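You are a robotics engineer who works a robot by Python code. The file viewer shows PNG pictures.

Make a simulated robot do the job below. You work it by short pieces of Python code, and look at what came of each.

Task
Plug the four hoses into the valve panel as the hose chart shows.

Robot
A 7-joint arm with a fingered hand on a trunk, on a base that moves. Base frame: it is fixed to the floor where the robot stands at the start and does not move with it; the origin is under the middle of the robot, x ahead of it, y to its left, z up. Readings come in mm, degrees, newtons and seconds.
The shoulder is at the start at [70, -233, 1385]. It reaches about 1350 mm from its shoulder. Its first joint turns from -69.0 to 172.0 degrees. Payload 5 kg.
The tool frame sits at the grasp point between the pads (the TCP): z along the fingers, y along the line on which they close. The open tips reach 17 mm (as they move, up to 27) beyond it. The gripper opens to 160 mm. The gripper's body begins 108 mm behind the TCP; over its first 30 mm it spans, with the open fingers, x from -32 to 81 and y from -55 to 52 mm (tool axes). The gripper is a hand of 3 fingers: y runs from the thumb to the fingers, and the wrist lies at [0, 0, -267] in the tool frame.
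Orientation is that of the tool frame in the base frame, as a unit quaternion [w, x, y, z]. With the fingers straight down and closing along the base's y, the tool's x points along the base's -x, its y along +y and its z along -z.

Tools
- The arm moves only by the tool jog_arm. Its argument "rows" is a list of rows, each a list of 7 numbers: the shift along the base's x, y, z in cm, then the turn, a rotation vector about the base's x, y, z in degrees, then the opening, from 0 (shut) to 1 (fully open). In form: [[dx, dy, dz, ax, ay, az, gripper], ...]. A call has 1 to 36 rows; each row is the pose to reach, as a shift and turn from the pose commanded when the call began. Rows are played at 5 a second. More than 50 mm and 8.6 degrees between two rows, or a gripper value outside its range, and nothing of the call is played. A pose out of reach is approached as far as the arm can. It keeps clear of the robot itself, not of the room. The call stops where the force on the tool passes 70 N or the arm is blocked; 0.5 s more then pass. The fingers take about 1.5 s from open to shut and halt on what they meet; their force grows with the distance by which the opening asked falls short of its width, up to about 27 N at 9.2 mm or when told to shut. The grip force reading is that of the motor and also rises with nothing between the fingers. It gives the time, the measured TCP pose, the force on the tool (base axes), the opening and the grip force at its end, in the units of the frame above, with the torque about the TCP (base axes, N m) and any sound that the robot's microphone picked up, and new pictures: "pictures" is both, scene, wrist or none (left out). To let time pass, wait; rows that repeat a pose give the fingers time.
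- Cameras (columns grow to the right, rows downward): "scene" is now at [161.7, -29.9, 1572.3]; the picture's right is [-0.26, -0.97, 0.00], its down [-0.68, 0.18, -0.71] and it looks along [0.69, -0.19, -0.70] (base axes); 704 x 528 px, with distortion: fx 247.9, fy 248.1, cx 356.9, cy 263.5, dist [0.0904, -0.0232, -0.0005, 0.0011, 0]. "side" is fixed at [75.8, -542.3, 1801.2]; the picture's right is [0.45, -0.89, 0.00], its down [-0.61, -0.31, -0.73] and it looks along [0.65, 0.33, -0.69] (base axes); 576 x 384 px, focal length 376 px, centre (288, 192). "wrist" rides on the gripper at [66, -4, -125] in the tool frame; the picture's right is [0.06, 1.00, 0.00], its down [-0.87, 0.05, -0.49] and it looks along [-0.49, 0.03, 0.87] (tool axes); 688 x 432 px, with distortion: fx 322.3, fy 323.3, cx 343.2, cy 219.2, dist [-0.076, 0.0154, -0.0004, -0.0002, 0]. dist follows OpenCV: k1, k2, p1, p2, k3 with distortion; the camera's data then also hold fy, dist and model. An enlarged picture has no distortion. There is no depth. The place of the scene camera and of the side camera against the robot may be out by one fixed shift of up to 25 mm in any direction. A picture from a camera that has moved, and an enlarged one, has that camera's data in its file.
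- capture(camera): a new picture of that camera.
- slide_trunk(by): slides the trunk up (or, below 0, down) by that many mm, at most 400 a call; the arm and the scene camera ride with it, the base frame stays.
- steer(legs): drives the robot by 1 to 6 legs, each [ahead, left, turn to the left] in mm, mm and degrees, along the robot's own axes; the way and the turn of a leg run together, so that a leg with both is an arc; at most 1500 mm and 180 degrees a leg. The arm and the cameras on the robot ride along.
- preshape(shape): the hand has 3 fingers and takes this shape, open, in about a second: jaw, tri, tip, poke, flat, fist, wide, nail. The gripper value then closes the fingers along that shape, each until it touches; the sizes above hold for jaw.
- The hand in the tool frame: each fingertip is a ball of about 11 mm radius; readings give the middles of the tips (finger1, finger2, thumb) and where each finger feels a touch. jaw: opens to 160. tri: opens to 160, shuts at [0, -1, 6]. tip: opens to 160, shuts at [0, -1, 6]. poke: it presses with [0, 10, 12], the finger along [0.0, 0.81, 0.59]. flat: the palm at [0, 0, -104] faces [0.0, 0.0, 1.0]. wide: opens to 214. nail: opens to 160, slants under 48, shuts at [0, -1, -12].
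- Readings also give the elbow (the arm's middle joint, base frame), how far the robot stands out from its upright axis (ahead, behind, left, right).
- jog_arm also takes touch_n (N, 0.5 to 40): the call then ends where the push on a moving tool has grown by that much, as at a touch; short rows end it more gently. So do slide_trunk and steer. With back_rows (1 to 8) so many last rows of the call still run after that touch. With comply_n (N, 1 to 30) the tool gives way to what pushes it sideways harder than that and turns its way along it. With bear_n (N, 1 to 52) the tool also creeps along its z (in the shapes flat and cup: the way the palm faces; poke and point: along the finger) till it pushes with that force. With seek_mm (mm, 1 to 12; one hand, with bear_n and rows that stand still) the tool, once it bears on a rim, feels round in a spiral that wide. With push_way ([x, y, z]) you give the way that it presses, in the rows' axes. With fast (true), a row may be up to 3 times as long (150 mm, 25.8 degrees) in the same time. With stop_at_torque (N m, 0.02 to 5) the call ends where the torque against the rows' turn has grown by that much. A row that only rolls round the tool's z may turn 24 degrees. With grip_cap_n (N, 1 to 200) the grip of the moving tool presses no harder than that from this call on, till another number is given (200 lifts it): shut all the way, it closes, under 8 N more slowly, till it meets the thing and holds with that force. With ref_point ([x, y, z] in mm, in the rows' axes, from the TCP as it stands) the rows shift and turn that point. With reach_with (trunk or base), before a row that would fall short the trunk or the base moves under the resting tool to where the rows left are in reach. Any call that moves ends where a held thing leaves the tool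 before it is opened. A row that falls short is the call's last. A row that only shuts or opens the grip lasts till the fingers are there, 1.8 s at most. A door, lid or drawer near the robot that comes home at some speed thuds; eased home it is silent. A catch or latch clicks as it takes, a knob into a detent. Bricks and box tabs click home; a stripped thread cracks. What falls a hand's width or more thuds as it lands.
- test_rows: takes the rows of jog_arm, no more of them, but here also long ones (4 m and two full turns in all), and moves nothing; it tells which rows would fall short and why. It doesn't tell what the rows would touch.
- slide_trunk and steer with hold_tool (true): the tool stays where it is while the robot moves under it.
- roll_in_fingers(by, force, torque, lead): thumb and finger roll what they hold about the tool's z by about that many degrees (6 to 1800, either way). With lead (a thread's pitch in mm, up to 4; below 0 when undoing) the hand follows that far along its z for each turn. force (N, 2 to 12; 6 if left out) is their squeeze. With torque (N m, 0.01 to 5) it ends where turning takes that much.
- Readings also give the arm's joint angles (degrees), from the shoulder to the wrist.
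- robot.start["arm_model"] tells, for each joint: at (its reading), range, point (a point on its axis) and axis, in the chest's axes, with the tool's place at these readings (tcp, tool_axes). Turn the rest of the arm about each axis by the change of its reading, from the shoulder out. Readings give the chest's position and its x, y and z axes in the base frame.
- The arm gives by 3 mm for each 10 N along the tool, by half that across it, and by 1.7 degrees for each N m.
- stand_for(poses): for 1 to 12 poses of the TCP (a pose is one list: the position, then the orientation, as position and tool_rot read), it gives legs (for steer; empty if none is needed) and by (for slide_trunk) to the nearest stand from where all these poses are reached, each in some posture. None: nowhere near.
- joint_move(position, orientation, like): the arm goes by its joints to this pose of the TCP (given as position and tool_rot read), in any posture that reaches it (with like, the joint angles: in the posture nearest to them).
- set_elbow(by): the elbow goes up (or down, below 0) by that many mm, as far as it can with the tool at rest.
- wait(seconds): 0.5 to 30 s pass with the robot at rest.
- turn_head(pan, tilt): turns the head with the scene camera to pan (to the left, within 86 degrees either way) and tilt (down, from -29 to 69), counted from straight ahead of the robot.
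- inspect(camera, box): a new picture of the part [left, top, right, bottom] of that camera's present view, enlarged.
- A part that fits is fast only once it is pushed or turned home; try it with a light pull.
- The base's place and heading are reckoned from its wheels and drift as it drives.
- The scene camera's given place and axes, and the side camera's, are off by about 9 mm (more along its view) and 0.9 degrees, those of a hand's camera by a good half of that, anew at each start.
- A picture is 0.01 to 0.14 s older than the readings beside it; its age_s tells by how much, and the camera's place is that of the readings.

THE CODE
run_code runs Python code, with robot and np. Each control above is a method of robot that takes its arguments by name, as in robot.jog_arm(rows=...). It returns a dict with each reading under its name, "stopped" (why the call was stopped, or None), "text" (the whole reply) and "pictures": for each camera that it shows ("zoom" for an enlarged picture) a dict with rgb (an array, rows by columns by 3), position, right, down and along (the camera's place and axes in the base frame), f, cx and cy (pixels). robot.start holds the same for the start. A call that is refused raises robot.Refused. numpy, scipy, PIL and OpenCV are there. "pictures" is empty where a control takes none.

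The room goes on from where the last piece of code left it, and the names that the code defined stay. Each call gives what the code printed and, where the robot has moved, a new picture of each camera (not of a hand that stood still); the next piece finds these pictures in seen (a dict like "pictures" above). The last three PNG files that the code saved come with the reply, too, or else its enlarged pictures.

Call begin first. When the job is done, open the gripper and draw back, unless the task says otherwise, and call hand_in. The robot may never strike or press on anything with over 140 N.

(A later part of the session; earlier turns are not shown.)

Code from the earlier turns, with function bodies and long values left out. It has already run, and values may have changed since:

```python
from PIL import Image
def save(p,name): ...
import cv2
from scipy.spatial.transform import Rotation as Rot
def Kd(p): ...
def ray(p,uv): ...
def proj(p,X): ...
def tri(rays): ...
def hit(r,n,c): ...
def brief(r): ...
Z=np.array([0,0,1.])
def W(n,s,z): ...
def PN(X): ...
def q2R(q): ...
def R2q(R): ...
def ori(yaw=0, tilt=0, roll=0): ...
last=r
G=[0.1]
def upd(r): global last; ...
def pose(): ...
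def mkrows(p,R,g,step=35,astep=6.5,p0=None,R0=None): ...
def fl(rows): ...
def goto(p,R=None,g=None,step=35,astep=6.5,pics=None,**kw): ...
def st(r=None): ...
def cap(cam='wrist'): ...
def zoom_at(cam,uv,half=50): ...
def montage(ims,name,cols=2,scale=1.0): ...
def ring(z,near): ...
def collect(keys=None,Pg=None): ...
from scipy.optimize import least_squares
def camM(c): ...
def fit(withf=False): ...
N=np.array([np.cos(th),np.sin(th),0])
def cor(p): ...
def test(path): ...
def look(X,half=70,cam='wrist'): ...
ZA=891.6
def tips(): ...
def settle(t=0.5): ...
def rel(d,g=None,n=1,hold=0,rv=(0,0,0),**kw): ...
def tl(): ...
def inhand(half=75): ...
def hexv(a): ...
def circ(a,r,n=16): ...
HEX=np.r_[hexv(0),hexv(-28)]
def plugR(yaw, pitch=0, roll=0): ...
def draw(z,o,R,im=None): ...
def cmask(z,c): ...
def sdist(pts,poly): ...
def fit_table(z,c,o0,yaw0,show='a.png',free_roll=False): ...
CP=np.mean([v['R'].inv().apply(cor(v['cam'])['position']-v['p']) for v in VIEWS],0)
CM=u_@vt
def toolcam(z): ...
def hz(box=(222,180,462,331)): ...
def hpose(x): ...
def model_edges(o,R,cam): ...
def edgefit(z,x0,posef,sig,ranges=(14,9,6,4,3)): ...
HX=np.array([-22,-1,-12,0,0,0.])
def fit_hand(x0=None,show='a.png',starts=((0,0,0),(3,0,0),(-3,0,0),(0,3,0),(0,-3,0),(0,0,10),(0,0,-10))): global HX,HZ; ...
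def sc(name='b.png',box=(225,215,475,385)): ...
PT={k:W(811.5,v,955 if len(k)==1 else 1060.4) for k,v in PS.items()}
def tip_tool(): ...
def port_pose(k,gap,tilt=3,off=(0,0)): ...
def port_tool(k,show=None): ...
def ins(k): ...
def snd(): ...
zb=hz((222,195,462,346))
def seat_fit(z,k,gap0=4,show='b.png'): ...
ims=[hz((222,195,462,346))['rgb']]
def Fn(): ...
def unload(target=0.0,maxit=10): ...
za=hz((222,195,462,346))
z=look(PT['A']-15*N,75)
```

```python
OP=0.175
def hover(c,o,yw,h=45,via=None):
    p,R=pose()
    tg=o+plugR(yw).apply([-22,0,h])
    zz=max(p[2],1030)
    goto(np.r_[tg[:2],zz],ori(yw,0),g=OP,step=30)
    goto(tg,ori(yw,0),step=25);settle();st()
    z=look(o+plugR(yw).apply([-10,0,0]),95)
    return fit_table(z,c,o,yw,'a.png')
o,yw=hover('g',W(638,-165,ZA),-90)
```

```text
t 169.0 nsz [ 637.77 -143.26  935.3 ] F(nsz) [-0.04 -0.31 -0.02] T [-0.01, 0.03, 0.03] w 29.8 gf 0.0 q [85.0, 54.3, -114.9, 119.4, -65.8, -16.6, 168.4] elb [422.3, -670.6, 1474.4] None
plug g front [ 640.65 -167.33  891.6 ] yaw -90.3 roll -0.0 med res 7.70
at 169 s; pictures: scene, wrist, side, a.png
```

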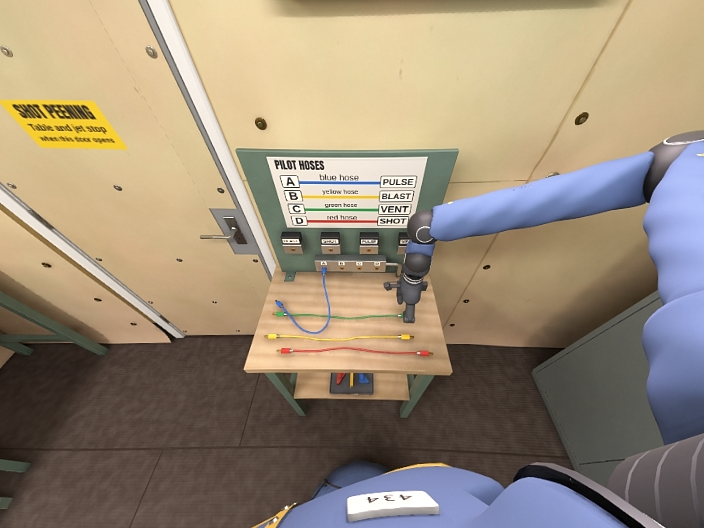

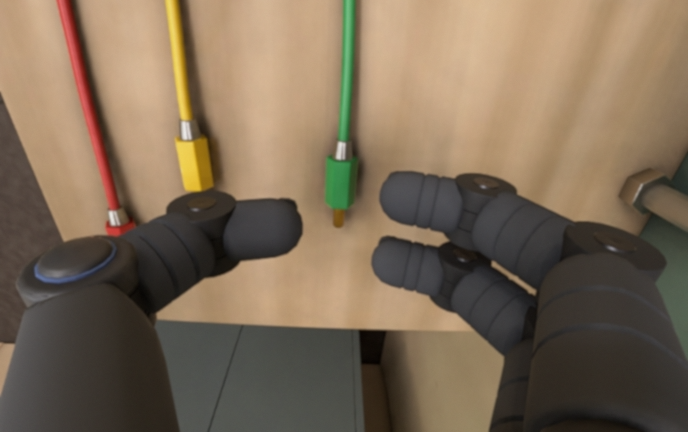

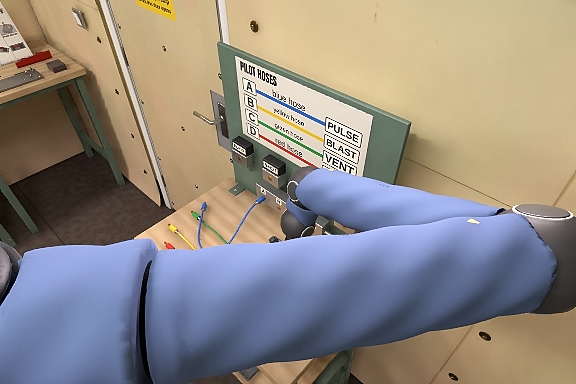

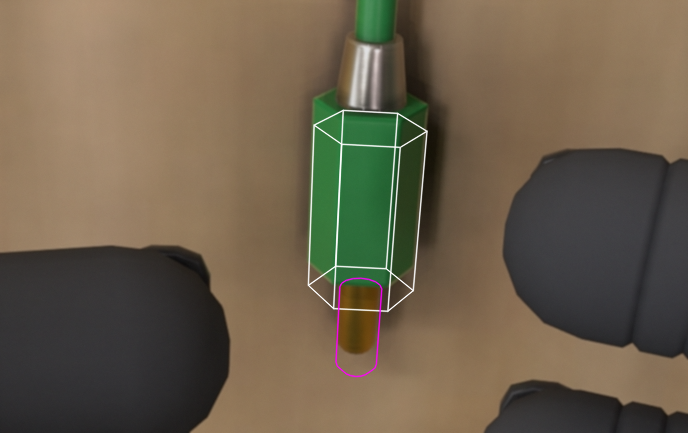

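```python
def fit_table(z,c,o0,yaw0,show='a.png'):
    m=cmask(z,c);k=max(3,int(z['f']/np.linalg.norm(o0-z['position'])*8))|1
    mo=cv2.morphologyEx(m,cv2.MORPH_OPEN,cv2.getStructuringElement(cv2.MORPH_ELLIPSE,(k,k)))
    n,lab,stt,cen=cv2.connectedComponentsWithStats(mo);ctr=proj(z,o0+plugR(yaw0).apply([-14,0,0]))
    i=1+np.argmin(np.linalg.norm(cen[1:]-ctr,axis=1))
    mm=m&cv2.dilate((lab==i).astype(np.uint8),np.ones((k//2|1,k//2|1),np.uint8))
    cs,_=cv2.findContours(mm,cv2.RETR_EXTERNAL,cv2.CHAIN_APPROX_NONE);pts=max(cs,key=len)[:,0].astype(float)+0.5
    best=None
    for dy in (0,-20,20):
      for da in (8,11,14):
        c0=hit(ray(z,cen[i]),Z,ZA)+plugR(yaw0+dy).apply([da,0,0])
        def f(x):
            d=sdist(pts,proj(z,np.array([x[0],x[1],ZA])+plugR(x[2]).apply(HEX)));return np.where(d>0,3*d,d)
        s_=least_squares(f,[c0[0],c0[1],yaw0+dy],loss='cauchy',f_scale=3)
        if best is None or s_.cost<best.cost: best=s_
    pf=lambda x:(np.array([x[0],x[1],ZA+x[3]]),plugR(x[2],0,x[4]))
    x,r_,n=edgefit(z,np.r_[best.x,0,0],pf,np.array([3,3,5,0.02,3]),ranges=(6,4,3))
    o=pf(x)[0]
    print('plug',c,'front',PN(o),'yaw %.1f roll %.1f'%(x[2],x[4]),'res %.2f n %d'%(r_,n))
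    if show: Image.fromarray(draw(z,*pf(x))).save(show)
    return o,x[2]
z=look(o+plugR(yw).apply([-10,0,0]),95);o,yw=fit_table(z,'g',o,yw)
```

```text
plug g front [ 640.52 -162.93  891.6 ] yaw -90.3 roll 0.9 res 0.52 n 102
at 169 s; pictures: a.png
```

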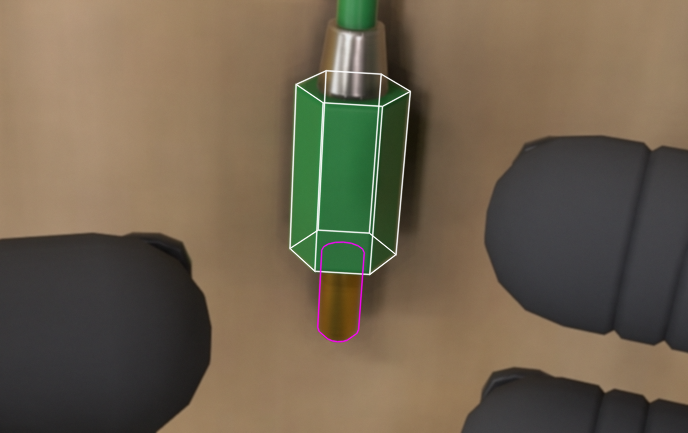

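```python
HX0=np.array([-23,0,-14.5,0,-1,5.])
def pick(c,o,yw,back=22.5):
    global HX
    tgt=o+plugR(yw).apply([-back,0,0])
    goto(np.r_[tgt[:2],902],ori(yw,0),g=OP,step=15);settle()
    # re-measure in the tool frame from close by
    p,R=pose();z=hz((202,130,482,306));zw=dict(z);zw['position']=p+R.apply(CP);zw['right'],zw['down'],zw['along']=R.apply(CM)
    pf=lambda x:(np.array([x[0],x[1],ZA]),plugR(x[2]))
    x,r_,n=edgefit(zw,[o[0],o[1],yw],pf,np.array([3,3,3]),ranges=(14,9,6,4))
    print('close fit shift',PN(pf(x)[0]-o),x[2]-yw,r_,n);im0=draw(zw,*pf(x))
    if np.linalg.norm(pf(x)[0]-o)<3.5 and r_<1.2: tgt=pf(x)[0]+plugR(yw).apply([-back,0,0])
    d=PN(np.r_[tgt[:2]-p[:2],0]);rel((d[0],d[1],-8),n=2,touch_n=3)
    rel((0,0,-18),n=9,touch_n=2);st()
    if last['position'][2]>883: 
        print('stopped high');montage([im0,hz()['rgb']],'a.png');return False
    rel((0,0,0),hold=2,bear_n=3)
    rel((0,0,0),g=0,hold=3,bear_n=3,grip_cap_n=5);settle();st();tl()
    rel((0,0,10),n=2);settle(1);tl()
    rel((0,0,0),hold=3,grip_cap_n=12);settle(1.5);st();tl();snd()
    fit_hand(x0=HX0,show=None);montage([im0,draw(HZ,*hpose(HX))],'a.png');return True
pick('g',o,yw)
```

```text
close fit shift [-0.7  -1.17  0.  ] 0.4283210224666618 0.5110025087524718 105
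STOP stopped in row 9: the force on the tool changed by as much as was asked; the commanded pose now lies on the row's line, as far along as the tool got
t 173.8 nsz [ 640.51 -141.94  877.9 ] F(nsz) [-0.25  0.14  0.3 ] T [0.01, -0.01, 0.01] w 29.7 gf 0.0 q [80.3, 52.6, -115.9, 114.9, -61.3, -19.2, 165.0] elb [430.3, -658.3, 1444.8] stopped in row 9: the force on the tool changed by as much as was asked; the commanded pose now lies on the row's line, as far along as the tool got
t 176.7 nsz [ 640.45 -142.47  879.2 ] F(nsz) [ 0.09 -0.01  1.01] T [0.01, -0.01, 0.03] w 10.3 gf 5.0 q [80.2, 52.5, -115.8, 114.8, -61.4, -19.3, 165.1] elb [430.1, -661.4, 1444.2] None
['fingertips: [[14.8, 12.8, -12.3], [-15.3, 15.2, -12.2], [-0.8, -18.6, -13.5]]', 'touch: [[15.2, 3.8, -11.0], [-15.1, 9.3, -6.9], [-0.9, -10.1, -8.4]]']
['fingertips: [[14.8, 12.8, -12.3], [-15.3, 15.2, -12.2], [-0.8, -18.6, -13.5]]', 'touch: [[14.7, 4.5, -11.4], [-14.9, 6.9, -8.9], [-1.7, -10.5, -9.2]]']
t 180.9 nsz [ 640.09 -140.5   888.  ] F(nsz) [-0.16  0.31 -0.35] T [-0.02, -0.02, 0.0] w 8.9 gf 12.2 q [80.8, 52.8, -115.4, 115.5, -62.3, -18.9, 165.6] elb [428.2, -660.8, 1447.6] None
['fingertips: [[15.2, 11.7, -12.3], [-14.7, 13.8, -12.2], [0.0, -17.2, -13.4]]', 'touch: [[15.2, 4.0, -10.8], [-15.1, 7.2, -9.1], [0.1, -9.4, -9.2]]']
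in hand [-23.15  -1.45 -12.91  -4.57  -1.01   5.51] res 0.82 n 69 tip [-39.1   -2.72 -12.62]
at 181 s; pictures: scene, wrist, side, a.png
```

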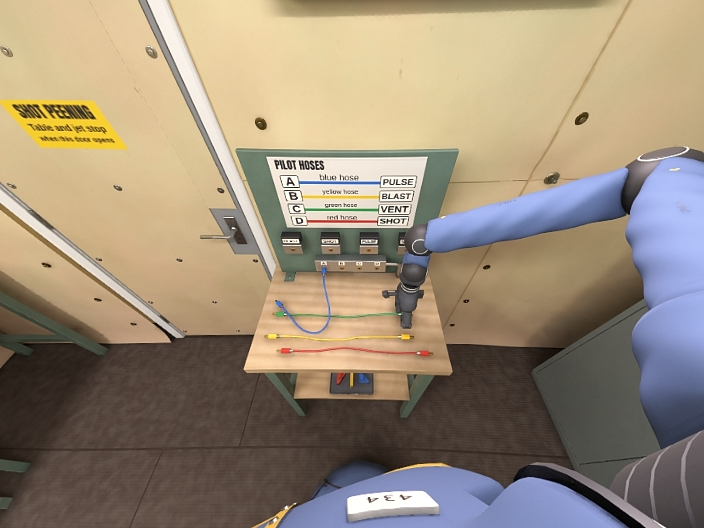

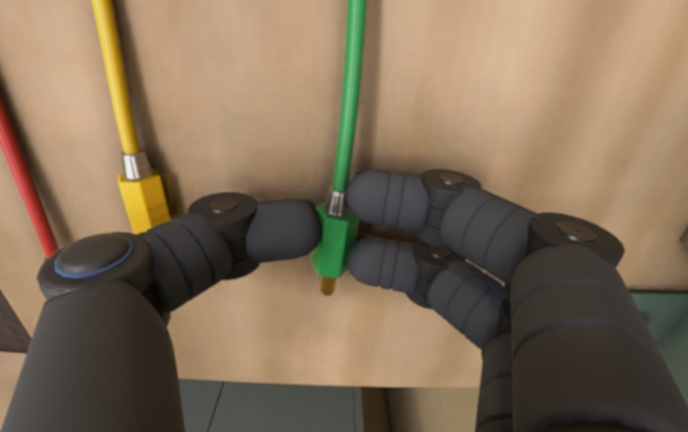

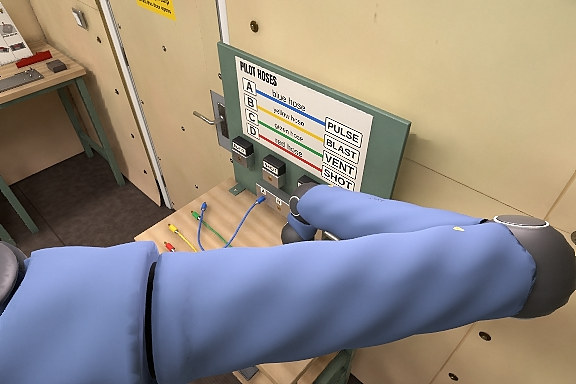

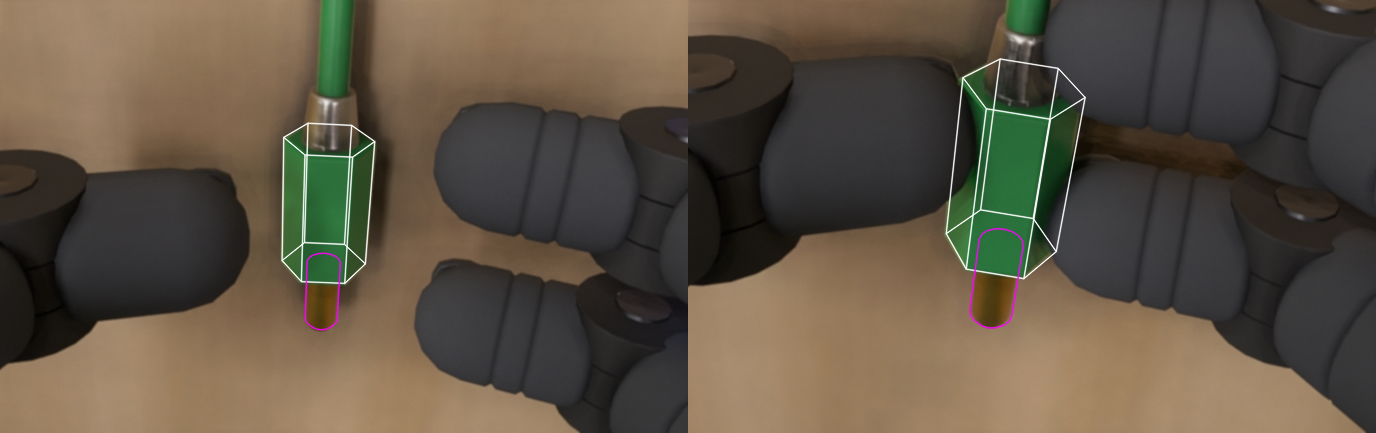

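```python
goto(W(640,-220,935),ori(-85,0),step=12);settle();st();tl();sc('a.png')
goto(W(640,-320,985),ori(-85,0),step=12);settle();st();tl();snd();sc('b.png')
```

```text
t 183.5 nsz [ 639.88 -219.83  935.8 ] F(nsz) [ 0.2   0.23 -0.15] T [-0.02, -0.01, 0.01] w 8.9 gf 11.8 q [84.9, 62.8, -115.3, 119.5, -64.8, -16.5, 155.3] elb [354.2, -717.7, 1483.2] None
['fingertips: [[15.2, 11.7, -12.3], [-14.7, 13.8, -12.2], [0.0, -17.2, -13.4]]', 'touch: [[14.7, 4.3, -11.5], [-15.5, 6.7, -8.7], [0.5, -9.8, -8.8]]']
t 186.3 nsz [ 639.3  -321.13  984.7 ] F(nsz) [-0.38  0.01 -0.26] T [-0.05, 0.01, -0.01] w 8.8 gf 12.9 q [88.1, 75.4, -112.5, 121.1, -68.8, -12.7, 144.6] elb [245.5, -770.0, 1502.0] None
['fingertips: [[15.2, 11.7, -12.3], [-14.7, 13.8, -12.2], [0.0, -17.2, -13.4]]', 'touch: [[16.3, 4.3, -10.9], [-15.6, 7.0, -8.6], [-0.2, -9.1, -8.4]]']
at 186 s; pictures: scene, wrist, side, a.png, b.png
```

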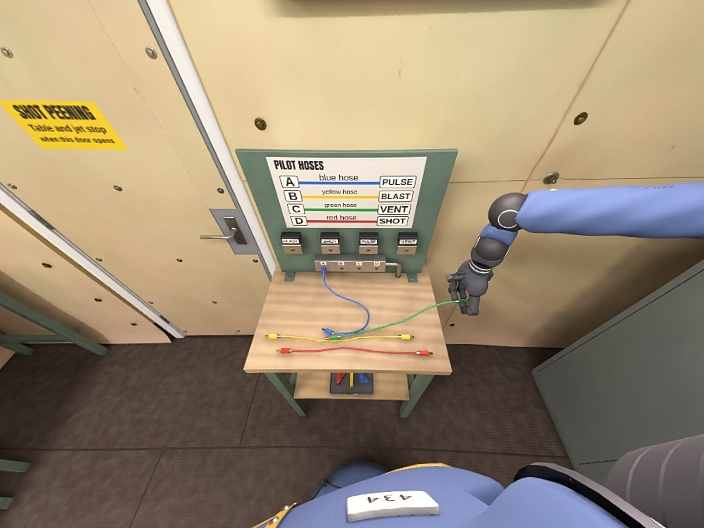

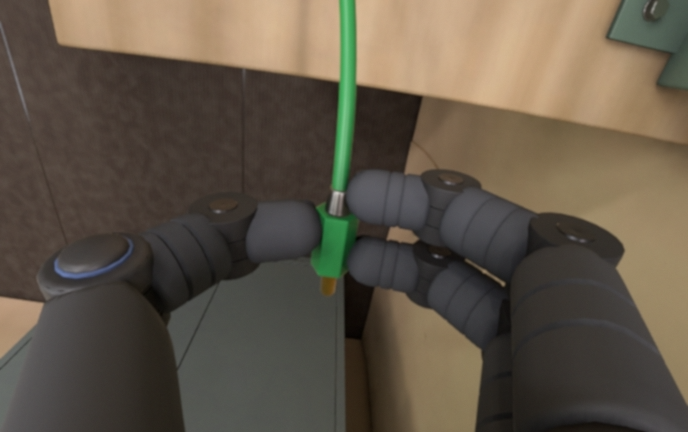

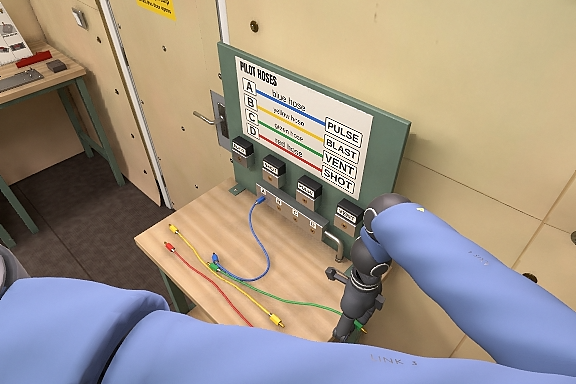

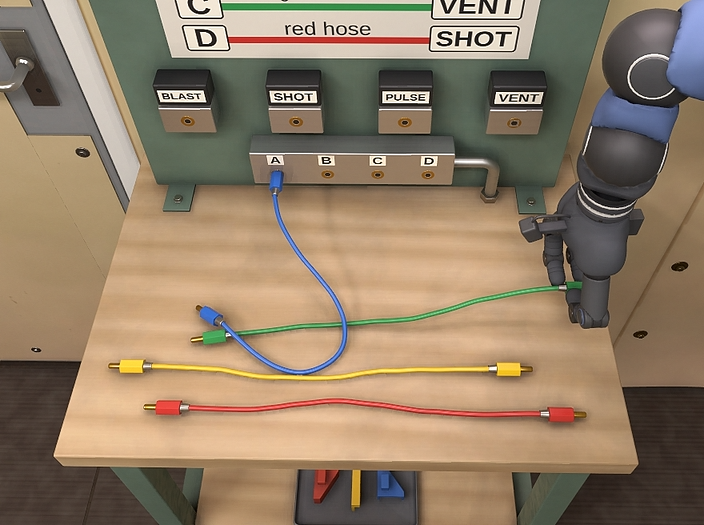

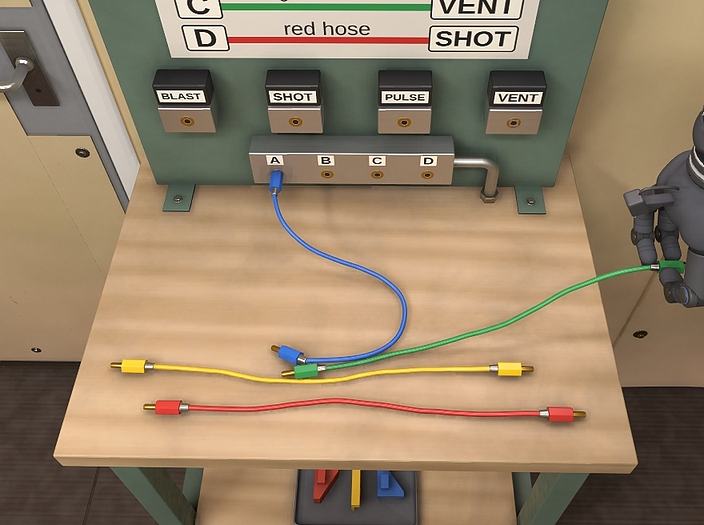

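```python
z=robot.inspect(camera='side',box=[190,230,290,297])['pictures']['zoom'];save(z,'c.png')
test([(W(690,-400,1040),ori(-75,0)),(W(720,-440,1080),ori(-70,0))])
goto(W(690,-400,1040),ori(-75,0),step=12);settle();st();tl();sc('a.png')
```

```text
every row is in reach
fingertips at the last pose, as now bent (base frame): [[579.0, -608.0, 1091.0], [583.0, -638.0, 1091.0], [550.0, -625.0, 1092.0]]
t 189.3 nsz [ 690.14 -401.21 1039.1 ] F(nsz) [-0.15  0.08 -0.03] T [-0.02, -0.02, 0.01] w 8.8 gf 12.6 q [92.0, 80.7, -107.9, 115.0, -75.5, -7.1, 125.1] elb [196.6, -783.0, 1515.2] None
['fingertips: [[15.2, 11.7, -12.3], [-14.7, 13.8, -12.2], [0.0, -18.8, -14.0]]', 'touch: [[15.0, 2.9, -10.7], [-15.4, 6.5, -9.4], [-1.2, -10.4, -8.9]]']
at 189 s; pictures: scene, wrist, side, c.png, a.png
```

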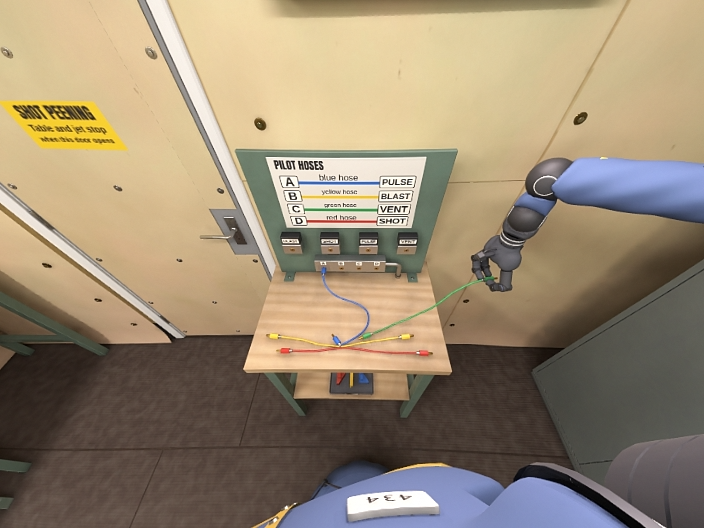

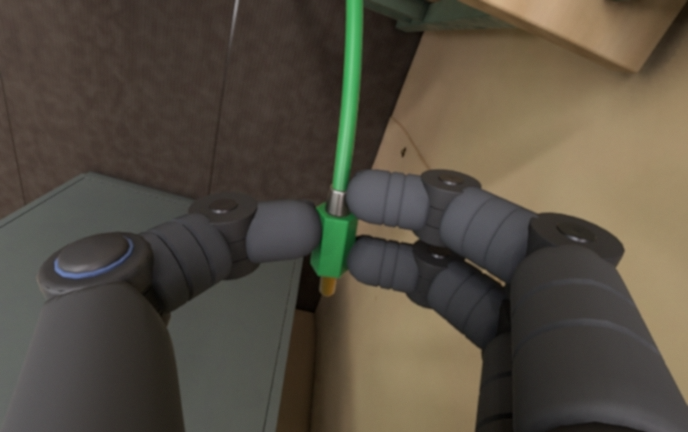

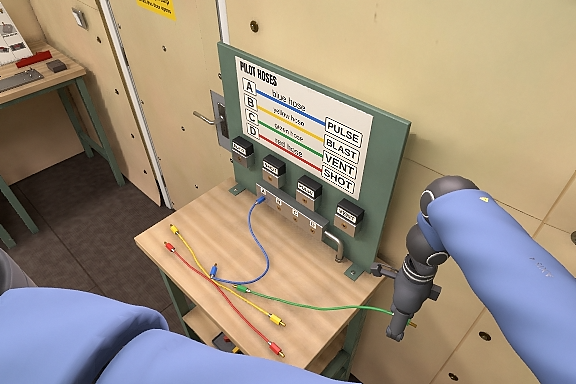

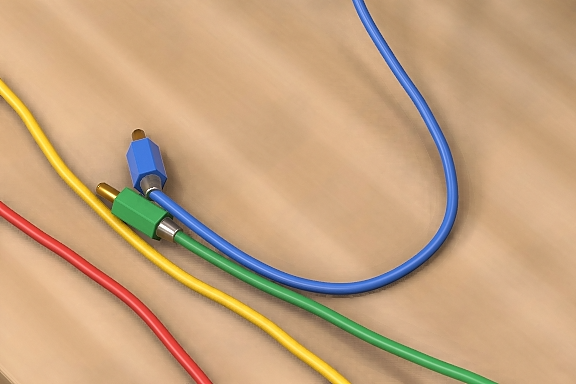

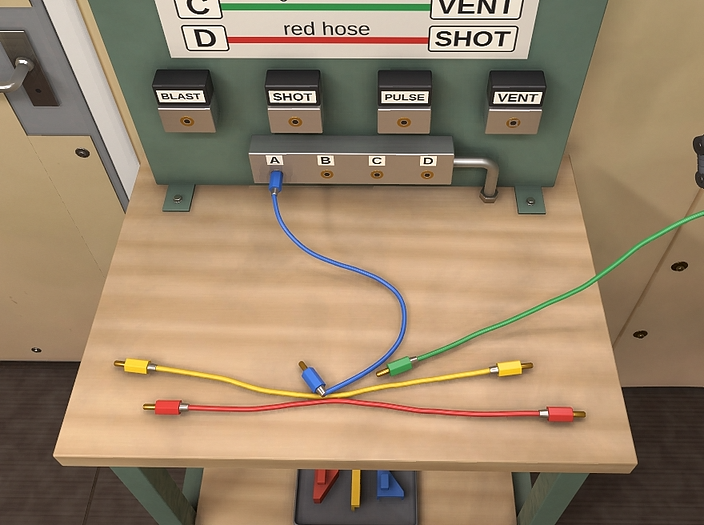

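```python
goto(W(730,-460,1080),ori(-70,0),step=12);settle();st();tl();sc('a.png',(225,215,525,415))
goto(W(730,-330,1075),ori(-25,2),step=12,astep=4);settle();st();sc('b.png',(225,215,525,415))
goto(W(725,-200,1055),ori(4,2),step=12,astep=4);settle();st();tl();sc('c.png',(225,215,525,415))
```

```text
t 191.7 nsz [ 730.01 -458.65 1079.7 ] F(nsz) [ 0.1   0.22 -0.3 ] T [-0.04, -0.01, 0.01] w 8.8 gf 11.7 q [94.0, 83.0, -104.3, 108.1, -79.8, -2.9, 110.9] elb [174.7, -786.0, 1522.4] None
['fingertips: [[15.2, 11.7, -12.3], [-14.7, 13.8, -12.2], [0.0, -18.8, -14.0]]', 'touch: [[14.9, 3.9, -11.2], [-15.1, 6.9, -9.2], [-0.9, -9.9, -9.5]]']
t 195.0 nsz [ 730.   -330.32 1074.3 ] F(nsz) [ 0.34 -0.57  0.04] T [-0.04, -0.02, 0.01] w 8.8 gf 12.2 q [91.4, 73.6, -102.5, 114.7, -79.4, -6.6, 82.1] elb [262.4, -762.4, 1518.9] None
t 198.2 nsz [ 726.2  -200.08 1055.1 ] F(nsz) [-0.15  0.31 -0.19] T [-0.02, 0.01, 0.02] w 8.8 gf 11.8 q [88.2, 62.0, -101.1, 116.3, -78.4, -8.6, 65.9] elb [364.4, -713.0, 1509.0] None
['fingertips: [[15.2, 11.7, -12.3], [-14.7, 13.8, -12.2], [0.0, -18.8, -14.0]]', 'touch: [[15.3, 4.3, -11.4], [-14.7, 6.8, -9.1], [-1.0, -10.0, -8.6]]']
at 198 s; pictures: scene, wrist, side, a.png, b.png, c.png
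```

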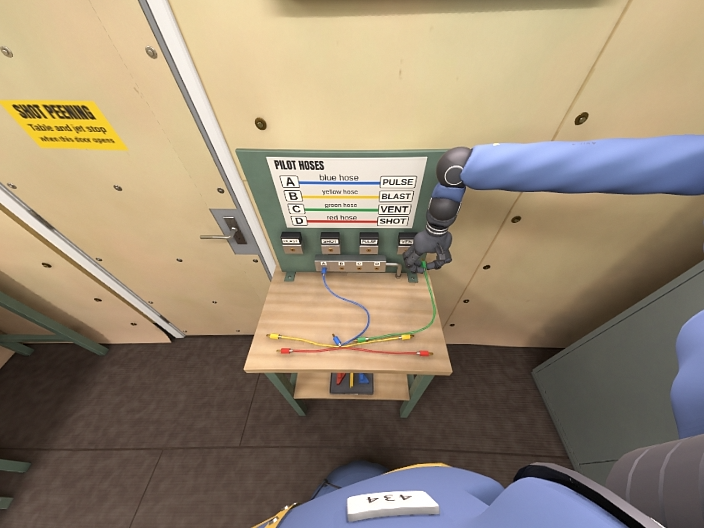

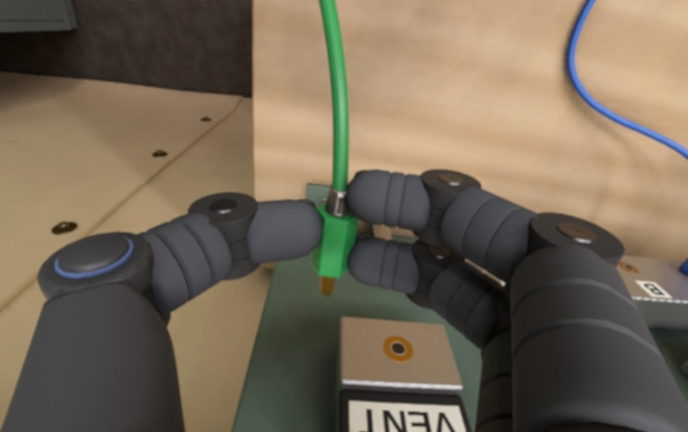

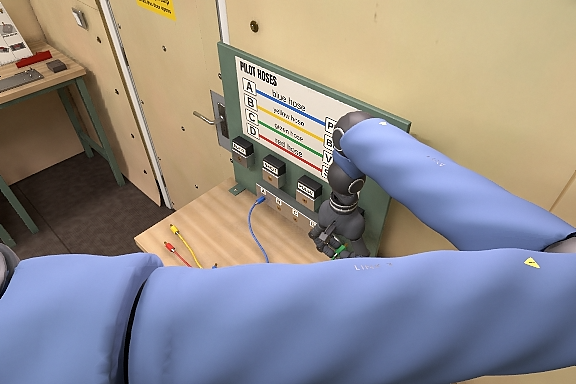

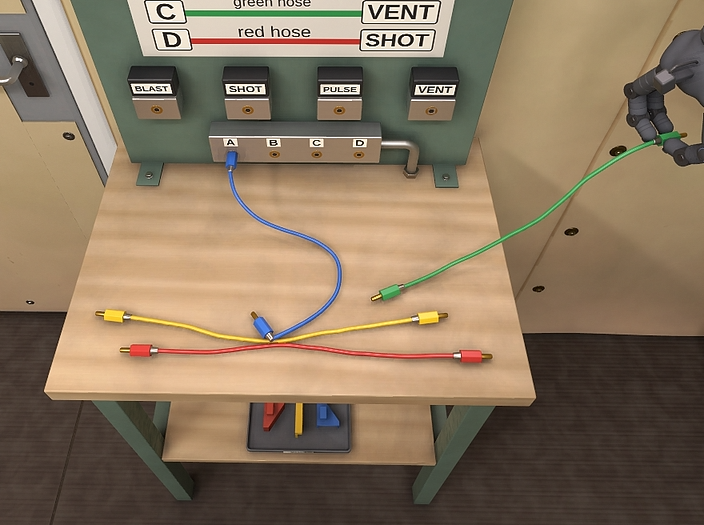

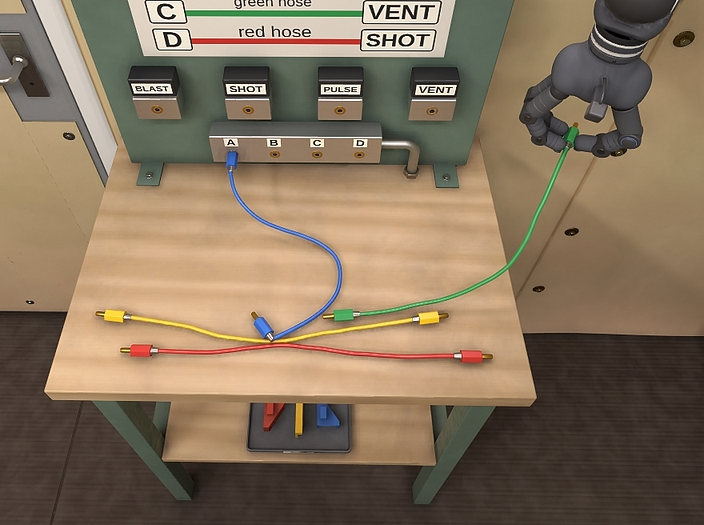

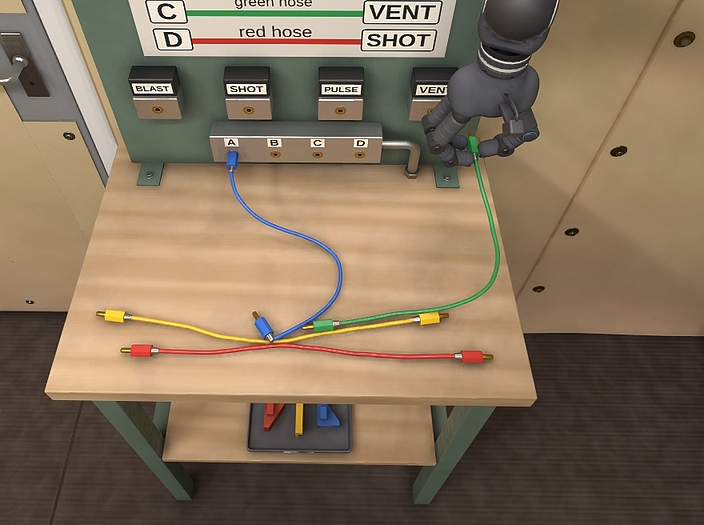

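```python
test([(W(690,-120,1200),ori(0,0)),(W(660,-30,1330),ori(0,0)),(W(750,-170,1330),ori(0,0)),(W(700,-60,1200),ori(0,0)),(W(680,20,1000),ori(0,0))])
goto(W(690,-120,1200),ori(0,0),step=14);st()
goto(W(660,-40,1310),ori(0,0),step=14);settle(1);st();tl();sc('a.png',(225,150,525,375))
```

```text
every row is in reach
fingertips at the last pose, as now bent (base frame): [[646.0, -155.0, 1014.0], [676.0, -161.0, 1013.0], [653.0, -188.0, 1015.0]]
t 205.3 nsz [ 688.39 -118.61 1201.9 ] F(nsz) [ 0.35 -0.84 -0.5 ] T [-0.02, 0.0, 0.02] w 3.1 gf 12.3 q [117.2, 51.8, -120.7, 123.8, -73.9, 8.9, 84.8] elb [412.4, -655.4, 1675.7] None
t 208.8 nsz [ 659.96  -41.07 1307.9 ] F(nsz) [-0.04  0.05 -0.48] T [-0.01, -0.02, -0.01] w 3.2 gf 12.3 q [126.5, 43.4, -118.0, 125.3, -73.9, 19.7, 94.4] elb [428.4, -594.8, 1765.6] None
['fingertips: [[14.7, 5.9, -14.9], [-14.7, 14.8, -10.9], [0.1, -15.6, -12.8]]', 'touch: [-, [-12.3, 6.4, -4.2], [-6.9, -8.5, -3.3]]']
at 209 s; pictures: scene, wrist, side, a.png
```

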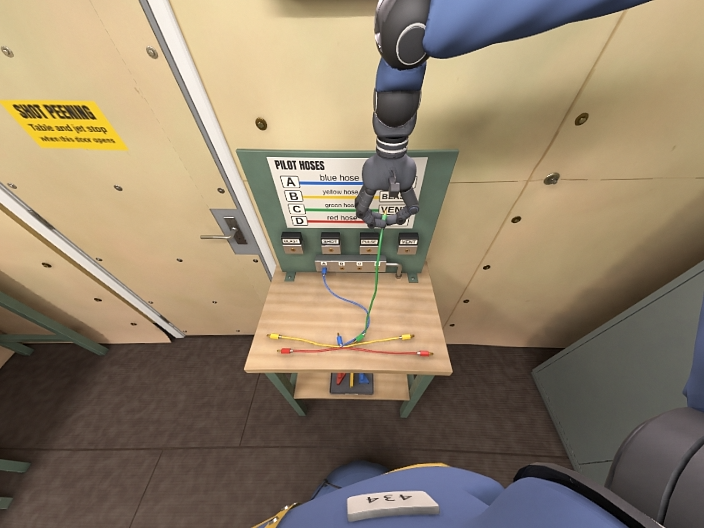

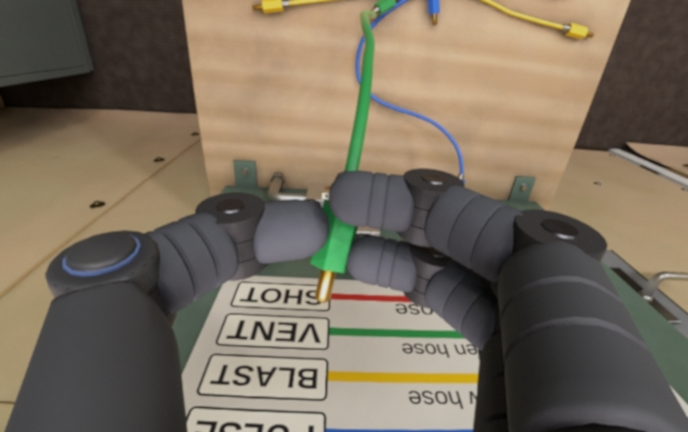

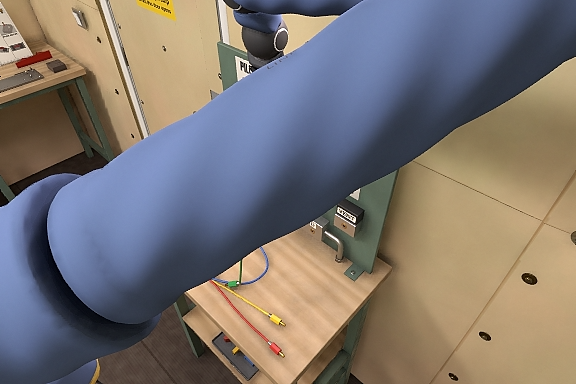

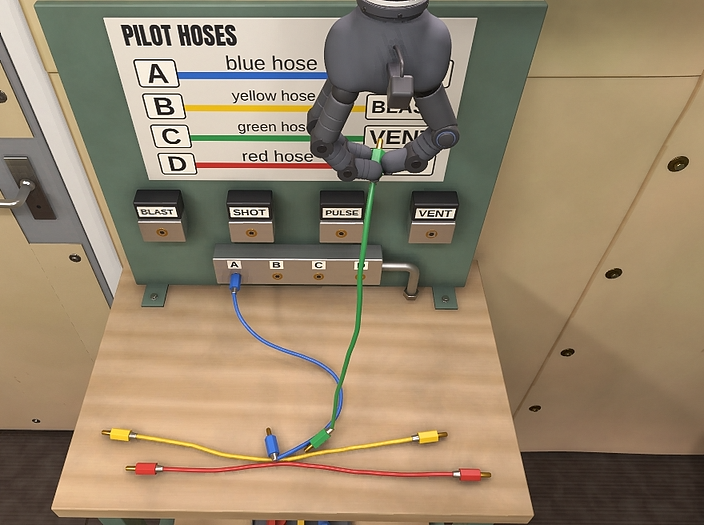

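```python
def path(pts,step=18,astep=5,**kw):
    p0,R0=pose();rows=[];pa,Ra=p0,R0
    for p,R in pts:
        d=p-pa;rv=(R*Ra.inv()).as_rotvec()
        n=int(max(1,np.ceil(np.linalg.norm(d)/step),np.ceil(np.degrees(np.linalg.norm(rv))/astep)))
        for k in range(1,n+1): rows.append((pa+d*k/n,Rot.from_rotvec(rv*k/n)*Ra))
        pa,Ra=p,R
    while rows:
        part,rows=rows[:36],rows[36:]
        r=upd(robot.jog_arm(rows=fl([[*((p-p0)/10),*(R*R0.inv()).as_rotvec(degrees=True),G[0]] for p,R in part]),**kw));snd()
        if r['stopped']: print('STOP',r['stopped']);break
        p0,R0=part[-1]
    return r
path([(W(735,-170,1315),ori(15,0))],step=20);st();tl();sc('a.png',(225,150,525,375))
path([(W(735,-60,1250),ori(50,0)),(W(720,90,1130),ori(85,0))],step=22);st();tl();sc('b.png',(225,150,525,375))
```

```text
t 211.5 nsz [ 734.35 -169.79 1316.  ] F(nsz) [ 0.18 -0.26 -0.1 ] T [0.03, 0.03, 0.0] w 1.9 gf 7.9 q [130.9, 53.5, -125.2, 117.7, -78.9, 19.5, 60.1] elb [357.6, -665.9, 1740.9] None
['fingertips: [[15.3, 6.0, -13.6], [-15.7, 13.5, -11.1], [0.1, -15.6, -12.8]]', 'touch: [-, [-11.5, 5.7, -4.1], [-5.7, -7.9, -2.7]]']
t 215.9 nsz [ 722.34   90.13 1131.  ] F(nsz) [0.33 0.3  0.1 ] T [-0.02, -0.03, 0.01] w 1.0 gf 12.6 q [111.7, 26.9, -125.0, 110.1, -60.4, 9.7, 11.3] elb [555.4, -461.2, 1692.0] None
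['fingertips: [[14.9, 5.3, -15.5], [-15.7, 13.5, -11.1], [0.0, -14.7, -12.8]]', 'touch: [-, [-12.3, 6.5, -3.6], [-5.9, -8.4, -2.1]]']
at 216 s; pictures: scene, wrist, side, a.png, b.png
```

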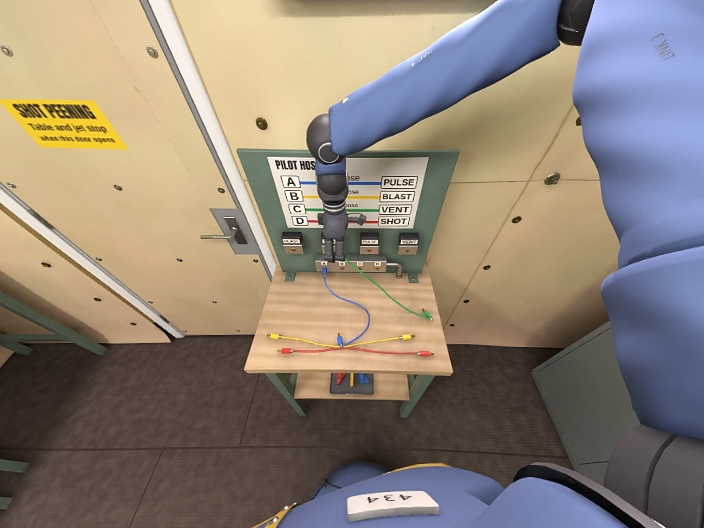

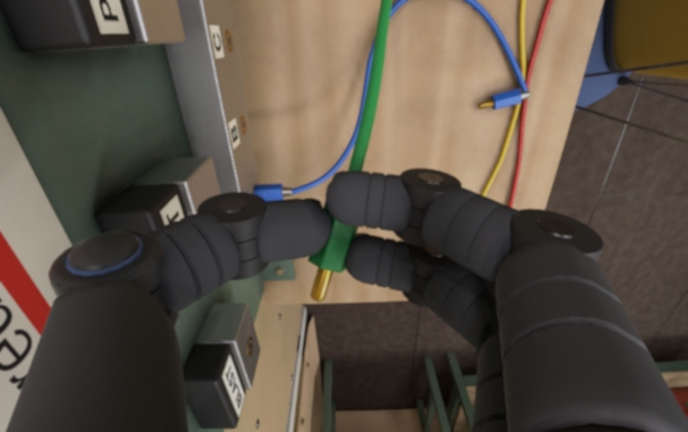

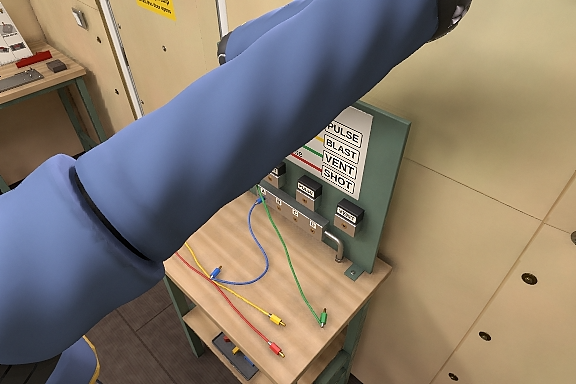

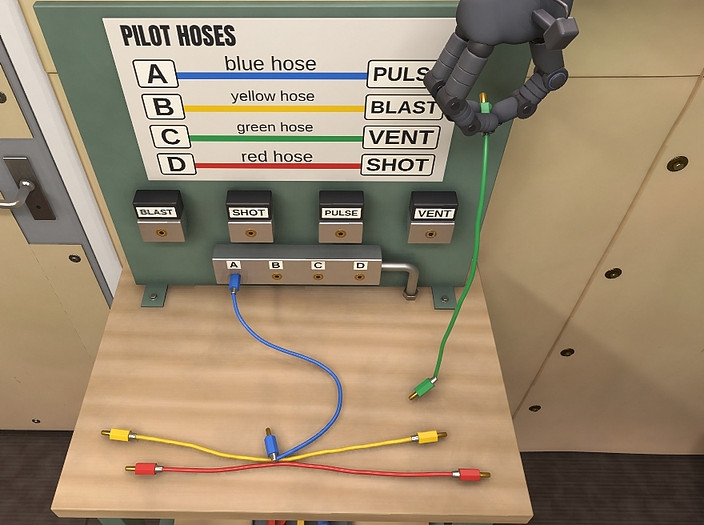

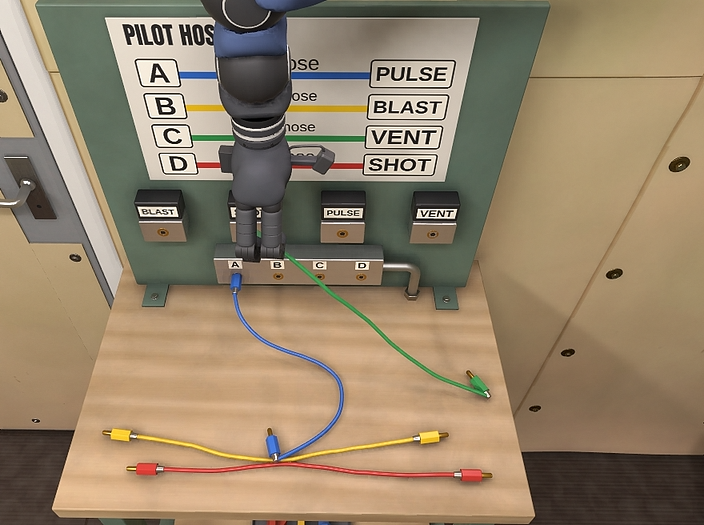

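```python
p,R=pose();z=look(p+R.apply([0,0,-130]),35,'scene');save(z,'c.png');zh=z;ph,Rh=p,R
path([(W(705,220,1010),ori(88,0)),(W(695,285,915),ori(92,0))],step=16);st();tl()
rel((0,0,-26),n=10,touch_n=1.5);st();tl()
rel((0,0,0),g=0.2,hold=3);snd();settle()
rel((0,0,50),n=4);settle();st();sc('a.png')
```

```text
t 220.7 nsz [691.98 285.75 915.6 ] F(nsz) [0.62 0.39 0.1 ] T [-0.02, 0.02, 0.02] w 1.0 gf 11.9 q [92.6, 4.3, -127.5, 86.8, -53.1, 4.1, 7.5] elb [631.2, -245.7, 1530.7] None
['fingertips: [[14.9, 5.3, -15.5], [-15.7, 13.5, -11.1], [0.0, -14.7, -12.8]]', 'touch: [-, [-12.2, 6.2, -4.9], [-5.8, -6.7, -3.2]]']
t 223.0 nsz [692.99 284.07 889.  ] F(nsz) [0.36 0.21 0.3 ] T [-0.01, 0.0, -0.01] w 1.1 gf 12.2 q [90.6, 3.8, -128.1, 84.9, -52.3, 3.2, 6.5] elb [632.6, -240.3, 1509.4] None
['fingertips: [[14.9, 5.3, -15.5], [-15.7, 13.5, -11.1], [0.0, -14.7, -12.8]]', 'touch: [-, [-11.5, 6.5, -4.9], [-6.2, -6.8, -2.9]]']
t 227.4 nsz [693.31 285.83 938.5 ] F(nsz) [-0.21 -0.38 -0.31] T [0.02, 0.01, -0.01] w 31.2 gf 0.0 q [93.9, 5.1, -125.9, 88.1, -54.7, 4.4, 7.6] elb [630.2, -252.3, 1544.6] None
at 227 s; pictures: scene, wrist, side, c.png, a.png
```

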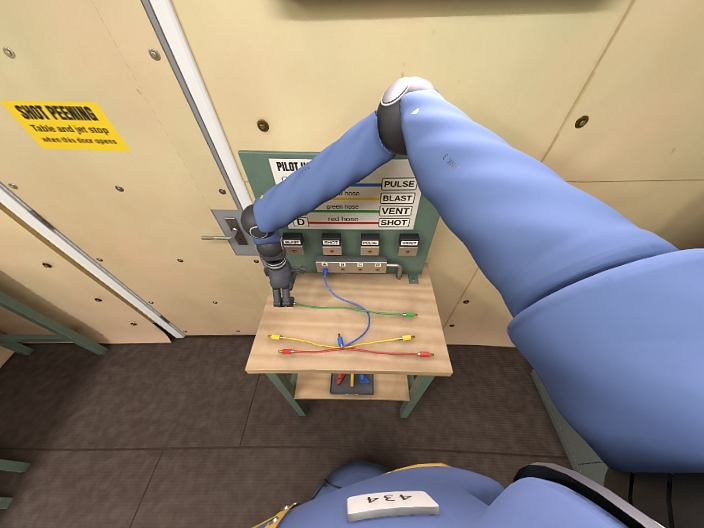

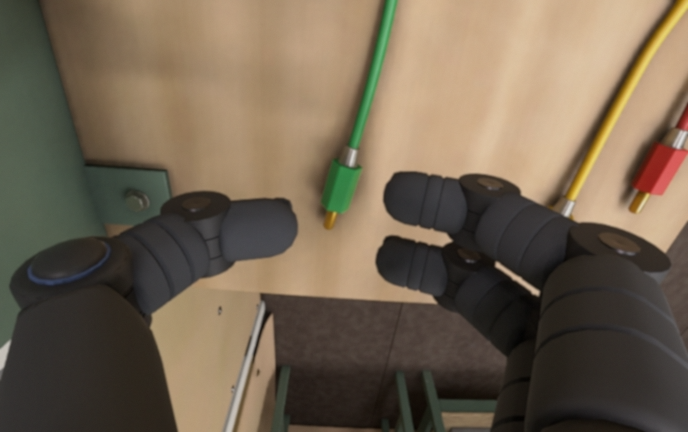

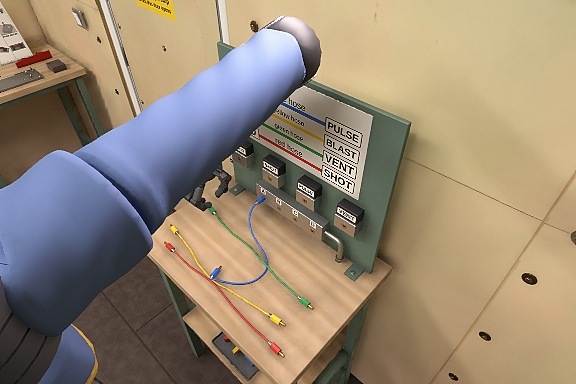

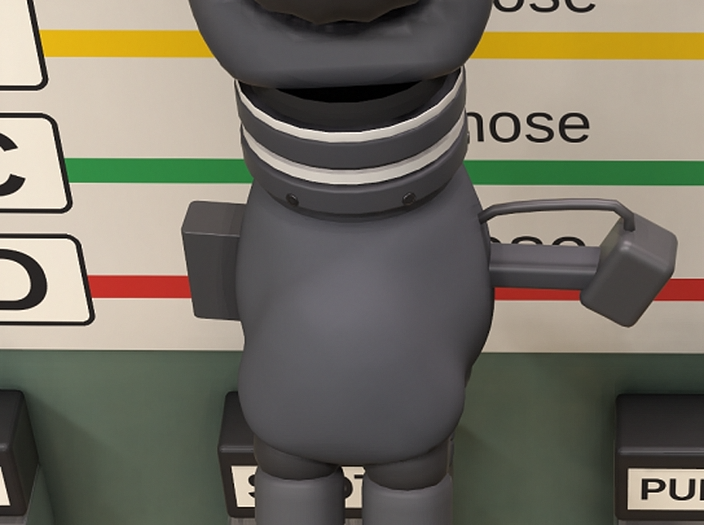

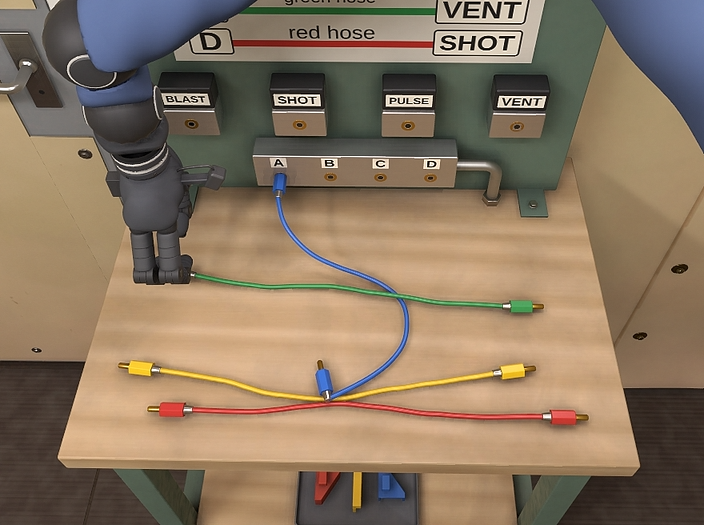

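```python
o=W(694,308,ZA);yw=80
z=look(o+plugR(yw).apply([-10,0,0]),95);o,yw=fit_table(z,'g',o,yw,'b.png')
pick('g',o,yw,back=21.5)
```

```text
plug g front [694.58 310.34 891.6 ] yaw 78.6 roll 3.7 res 0.65 n 113
close fit shift [-0.51  0.93 -0.  ] -0.3717832271768202 0.49159686463181695 91
STOP stopped in row 9: the force on the tool changed by as much as was asked; the commanded pose now lies on the row's line, as far along as the tool got
t 232.6 nsz [690.58 289.51 879.  ] F(nsz) [ 0.37 -0.2   1.7 ] T [0.01, 0.01, 0.01] w 27.7 gf 0.0 q [89.4, 4.3, -126.0, 84.3, -54.1, 2.8, 18.7] elb [629.9, -244.5, 1493.1] stopped in row 9: the force on the tool changed by as much as was asked; the commanded pose now lies on the row's line, as far along as the tool got
t 235.2 nsz [690.78 289.88 878.6 ] F(nsz) [ 0.07 -0.47  2.51] T [0.04, -0.03, 0.01] w 11.3 gf 5.0 q [89.3, 4.2, -126.0, 84.2, -54.0, 2.8, 18.6] elb [630.8, -246.7, 1491.8] None
['fingertips: [[15.7, 14.8, -12.0], [-14.5, 15.0, -11.8], [-0.1, -19.1, -13.8]]', 'touch: [[8.8, 6.7, -8.8], [-15.2, 9.5, -7.4], [-1.2, -10.6, -7.8]]']
['fingertips: [[15.2, 14.1, -11.1], [-14.5, 15.0, -11.8], [-0.1, -19.1, -13.8]]', 'touch: [[9.6, 7.4, -8.6], [-14.5, 6.1, -8.6], [-1.2, -10.3, -8.0]]']
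t 239.4 nsz [689.68 290.08 887.2 ] F(nsz) [ 0.12  0.29 -0.33] T [0.02, 0.01, 0.02] w 8.2 gf 8.2 q [89.9, 4.5, -125.6, 84.8, -54.5, 2.9, 18.9] elb [631.9, -248.4, 1495.1] None
['fingertips: [[14.9, 12.6, -11.7], [-15.0, 13.2, -10.8], [-0.1, -19.1, -13.8]]', 'touch: [[12.2, 6.0, -8.8], [-14.3, 6.5, -9.0], [-1.6, -9.8, -8.2]]']
in hand [-23.77  -2.05  -9.15  -4.91   2.02  -0.44] res 0.44 n 70 tip [-39.7   -3.42  -9.71]
at 239 s; pictures: scene, wrist, side, b.png, a.png
```

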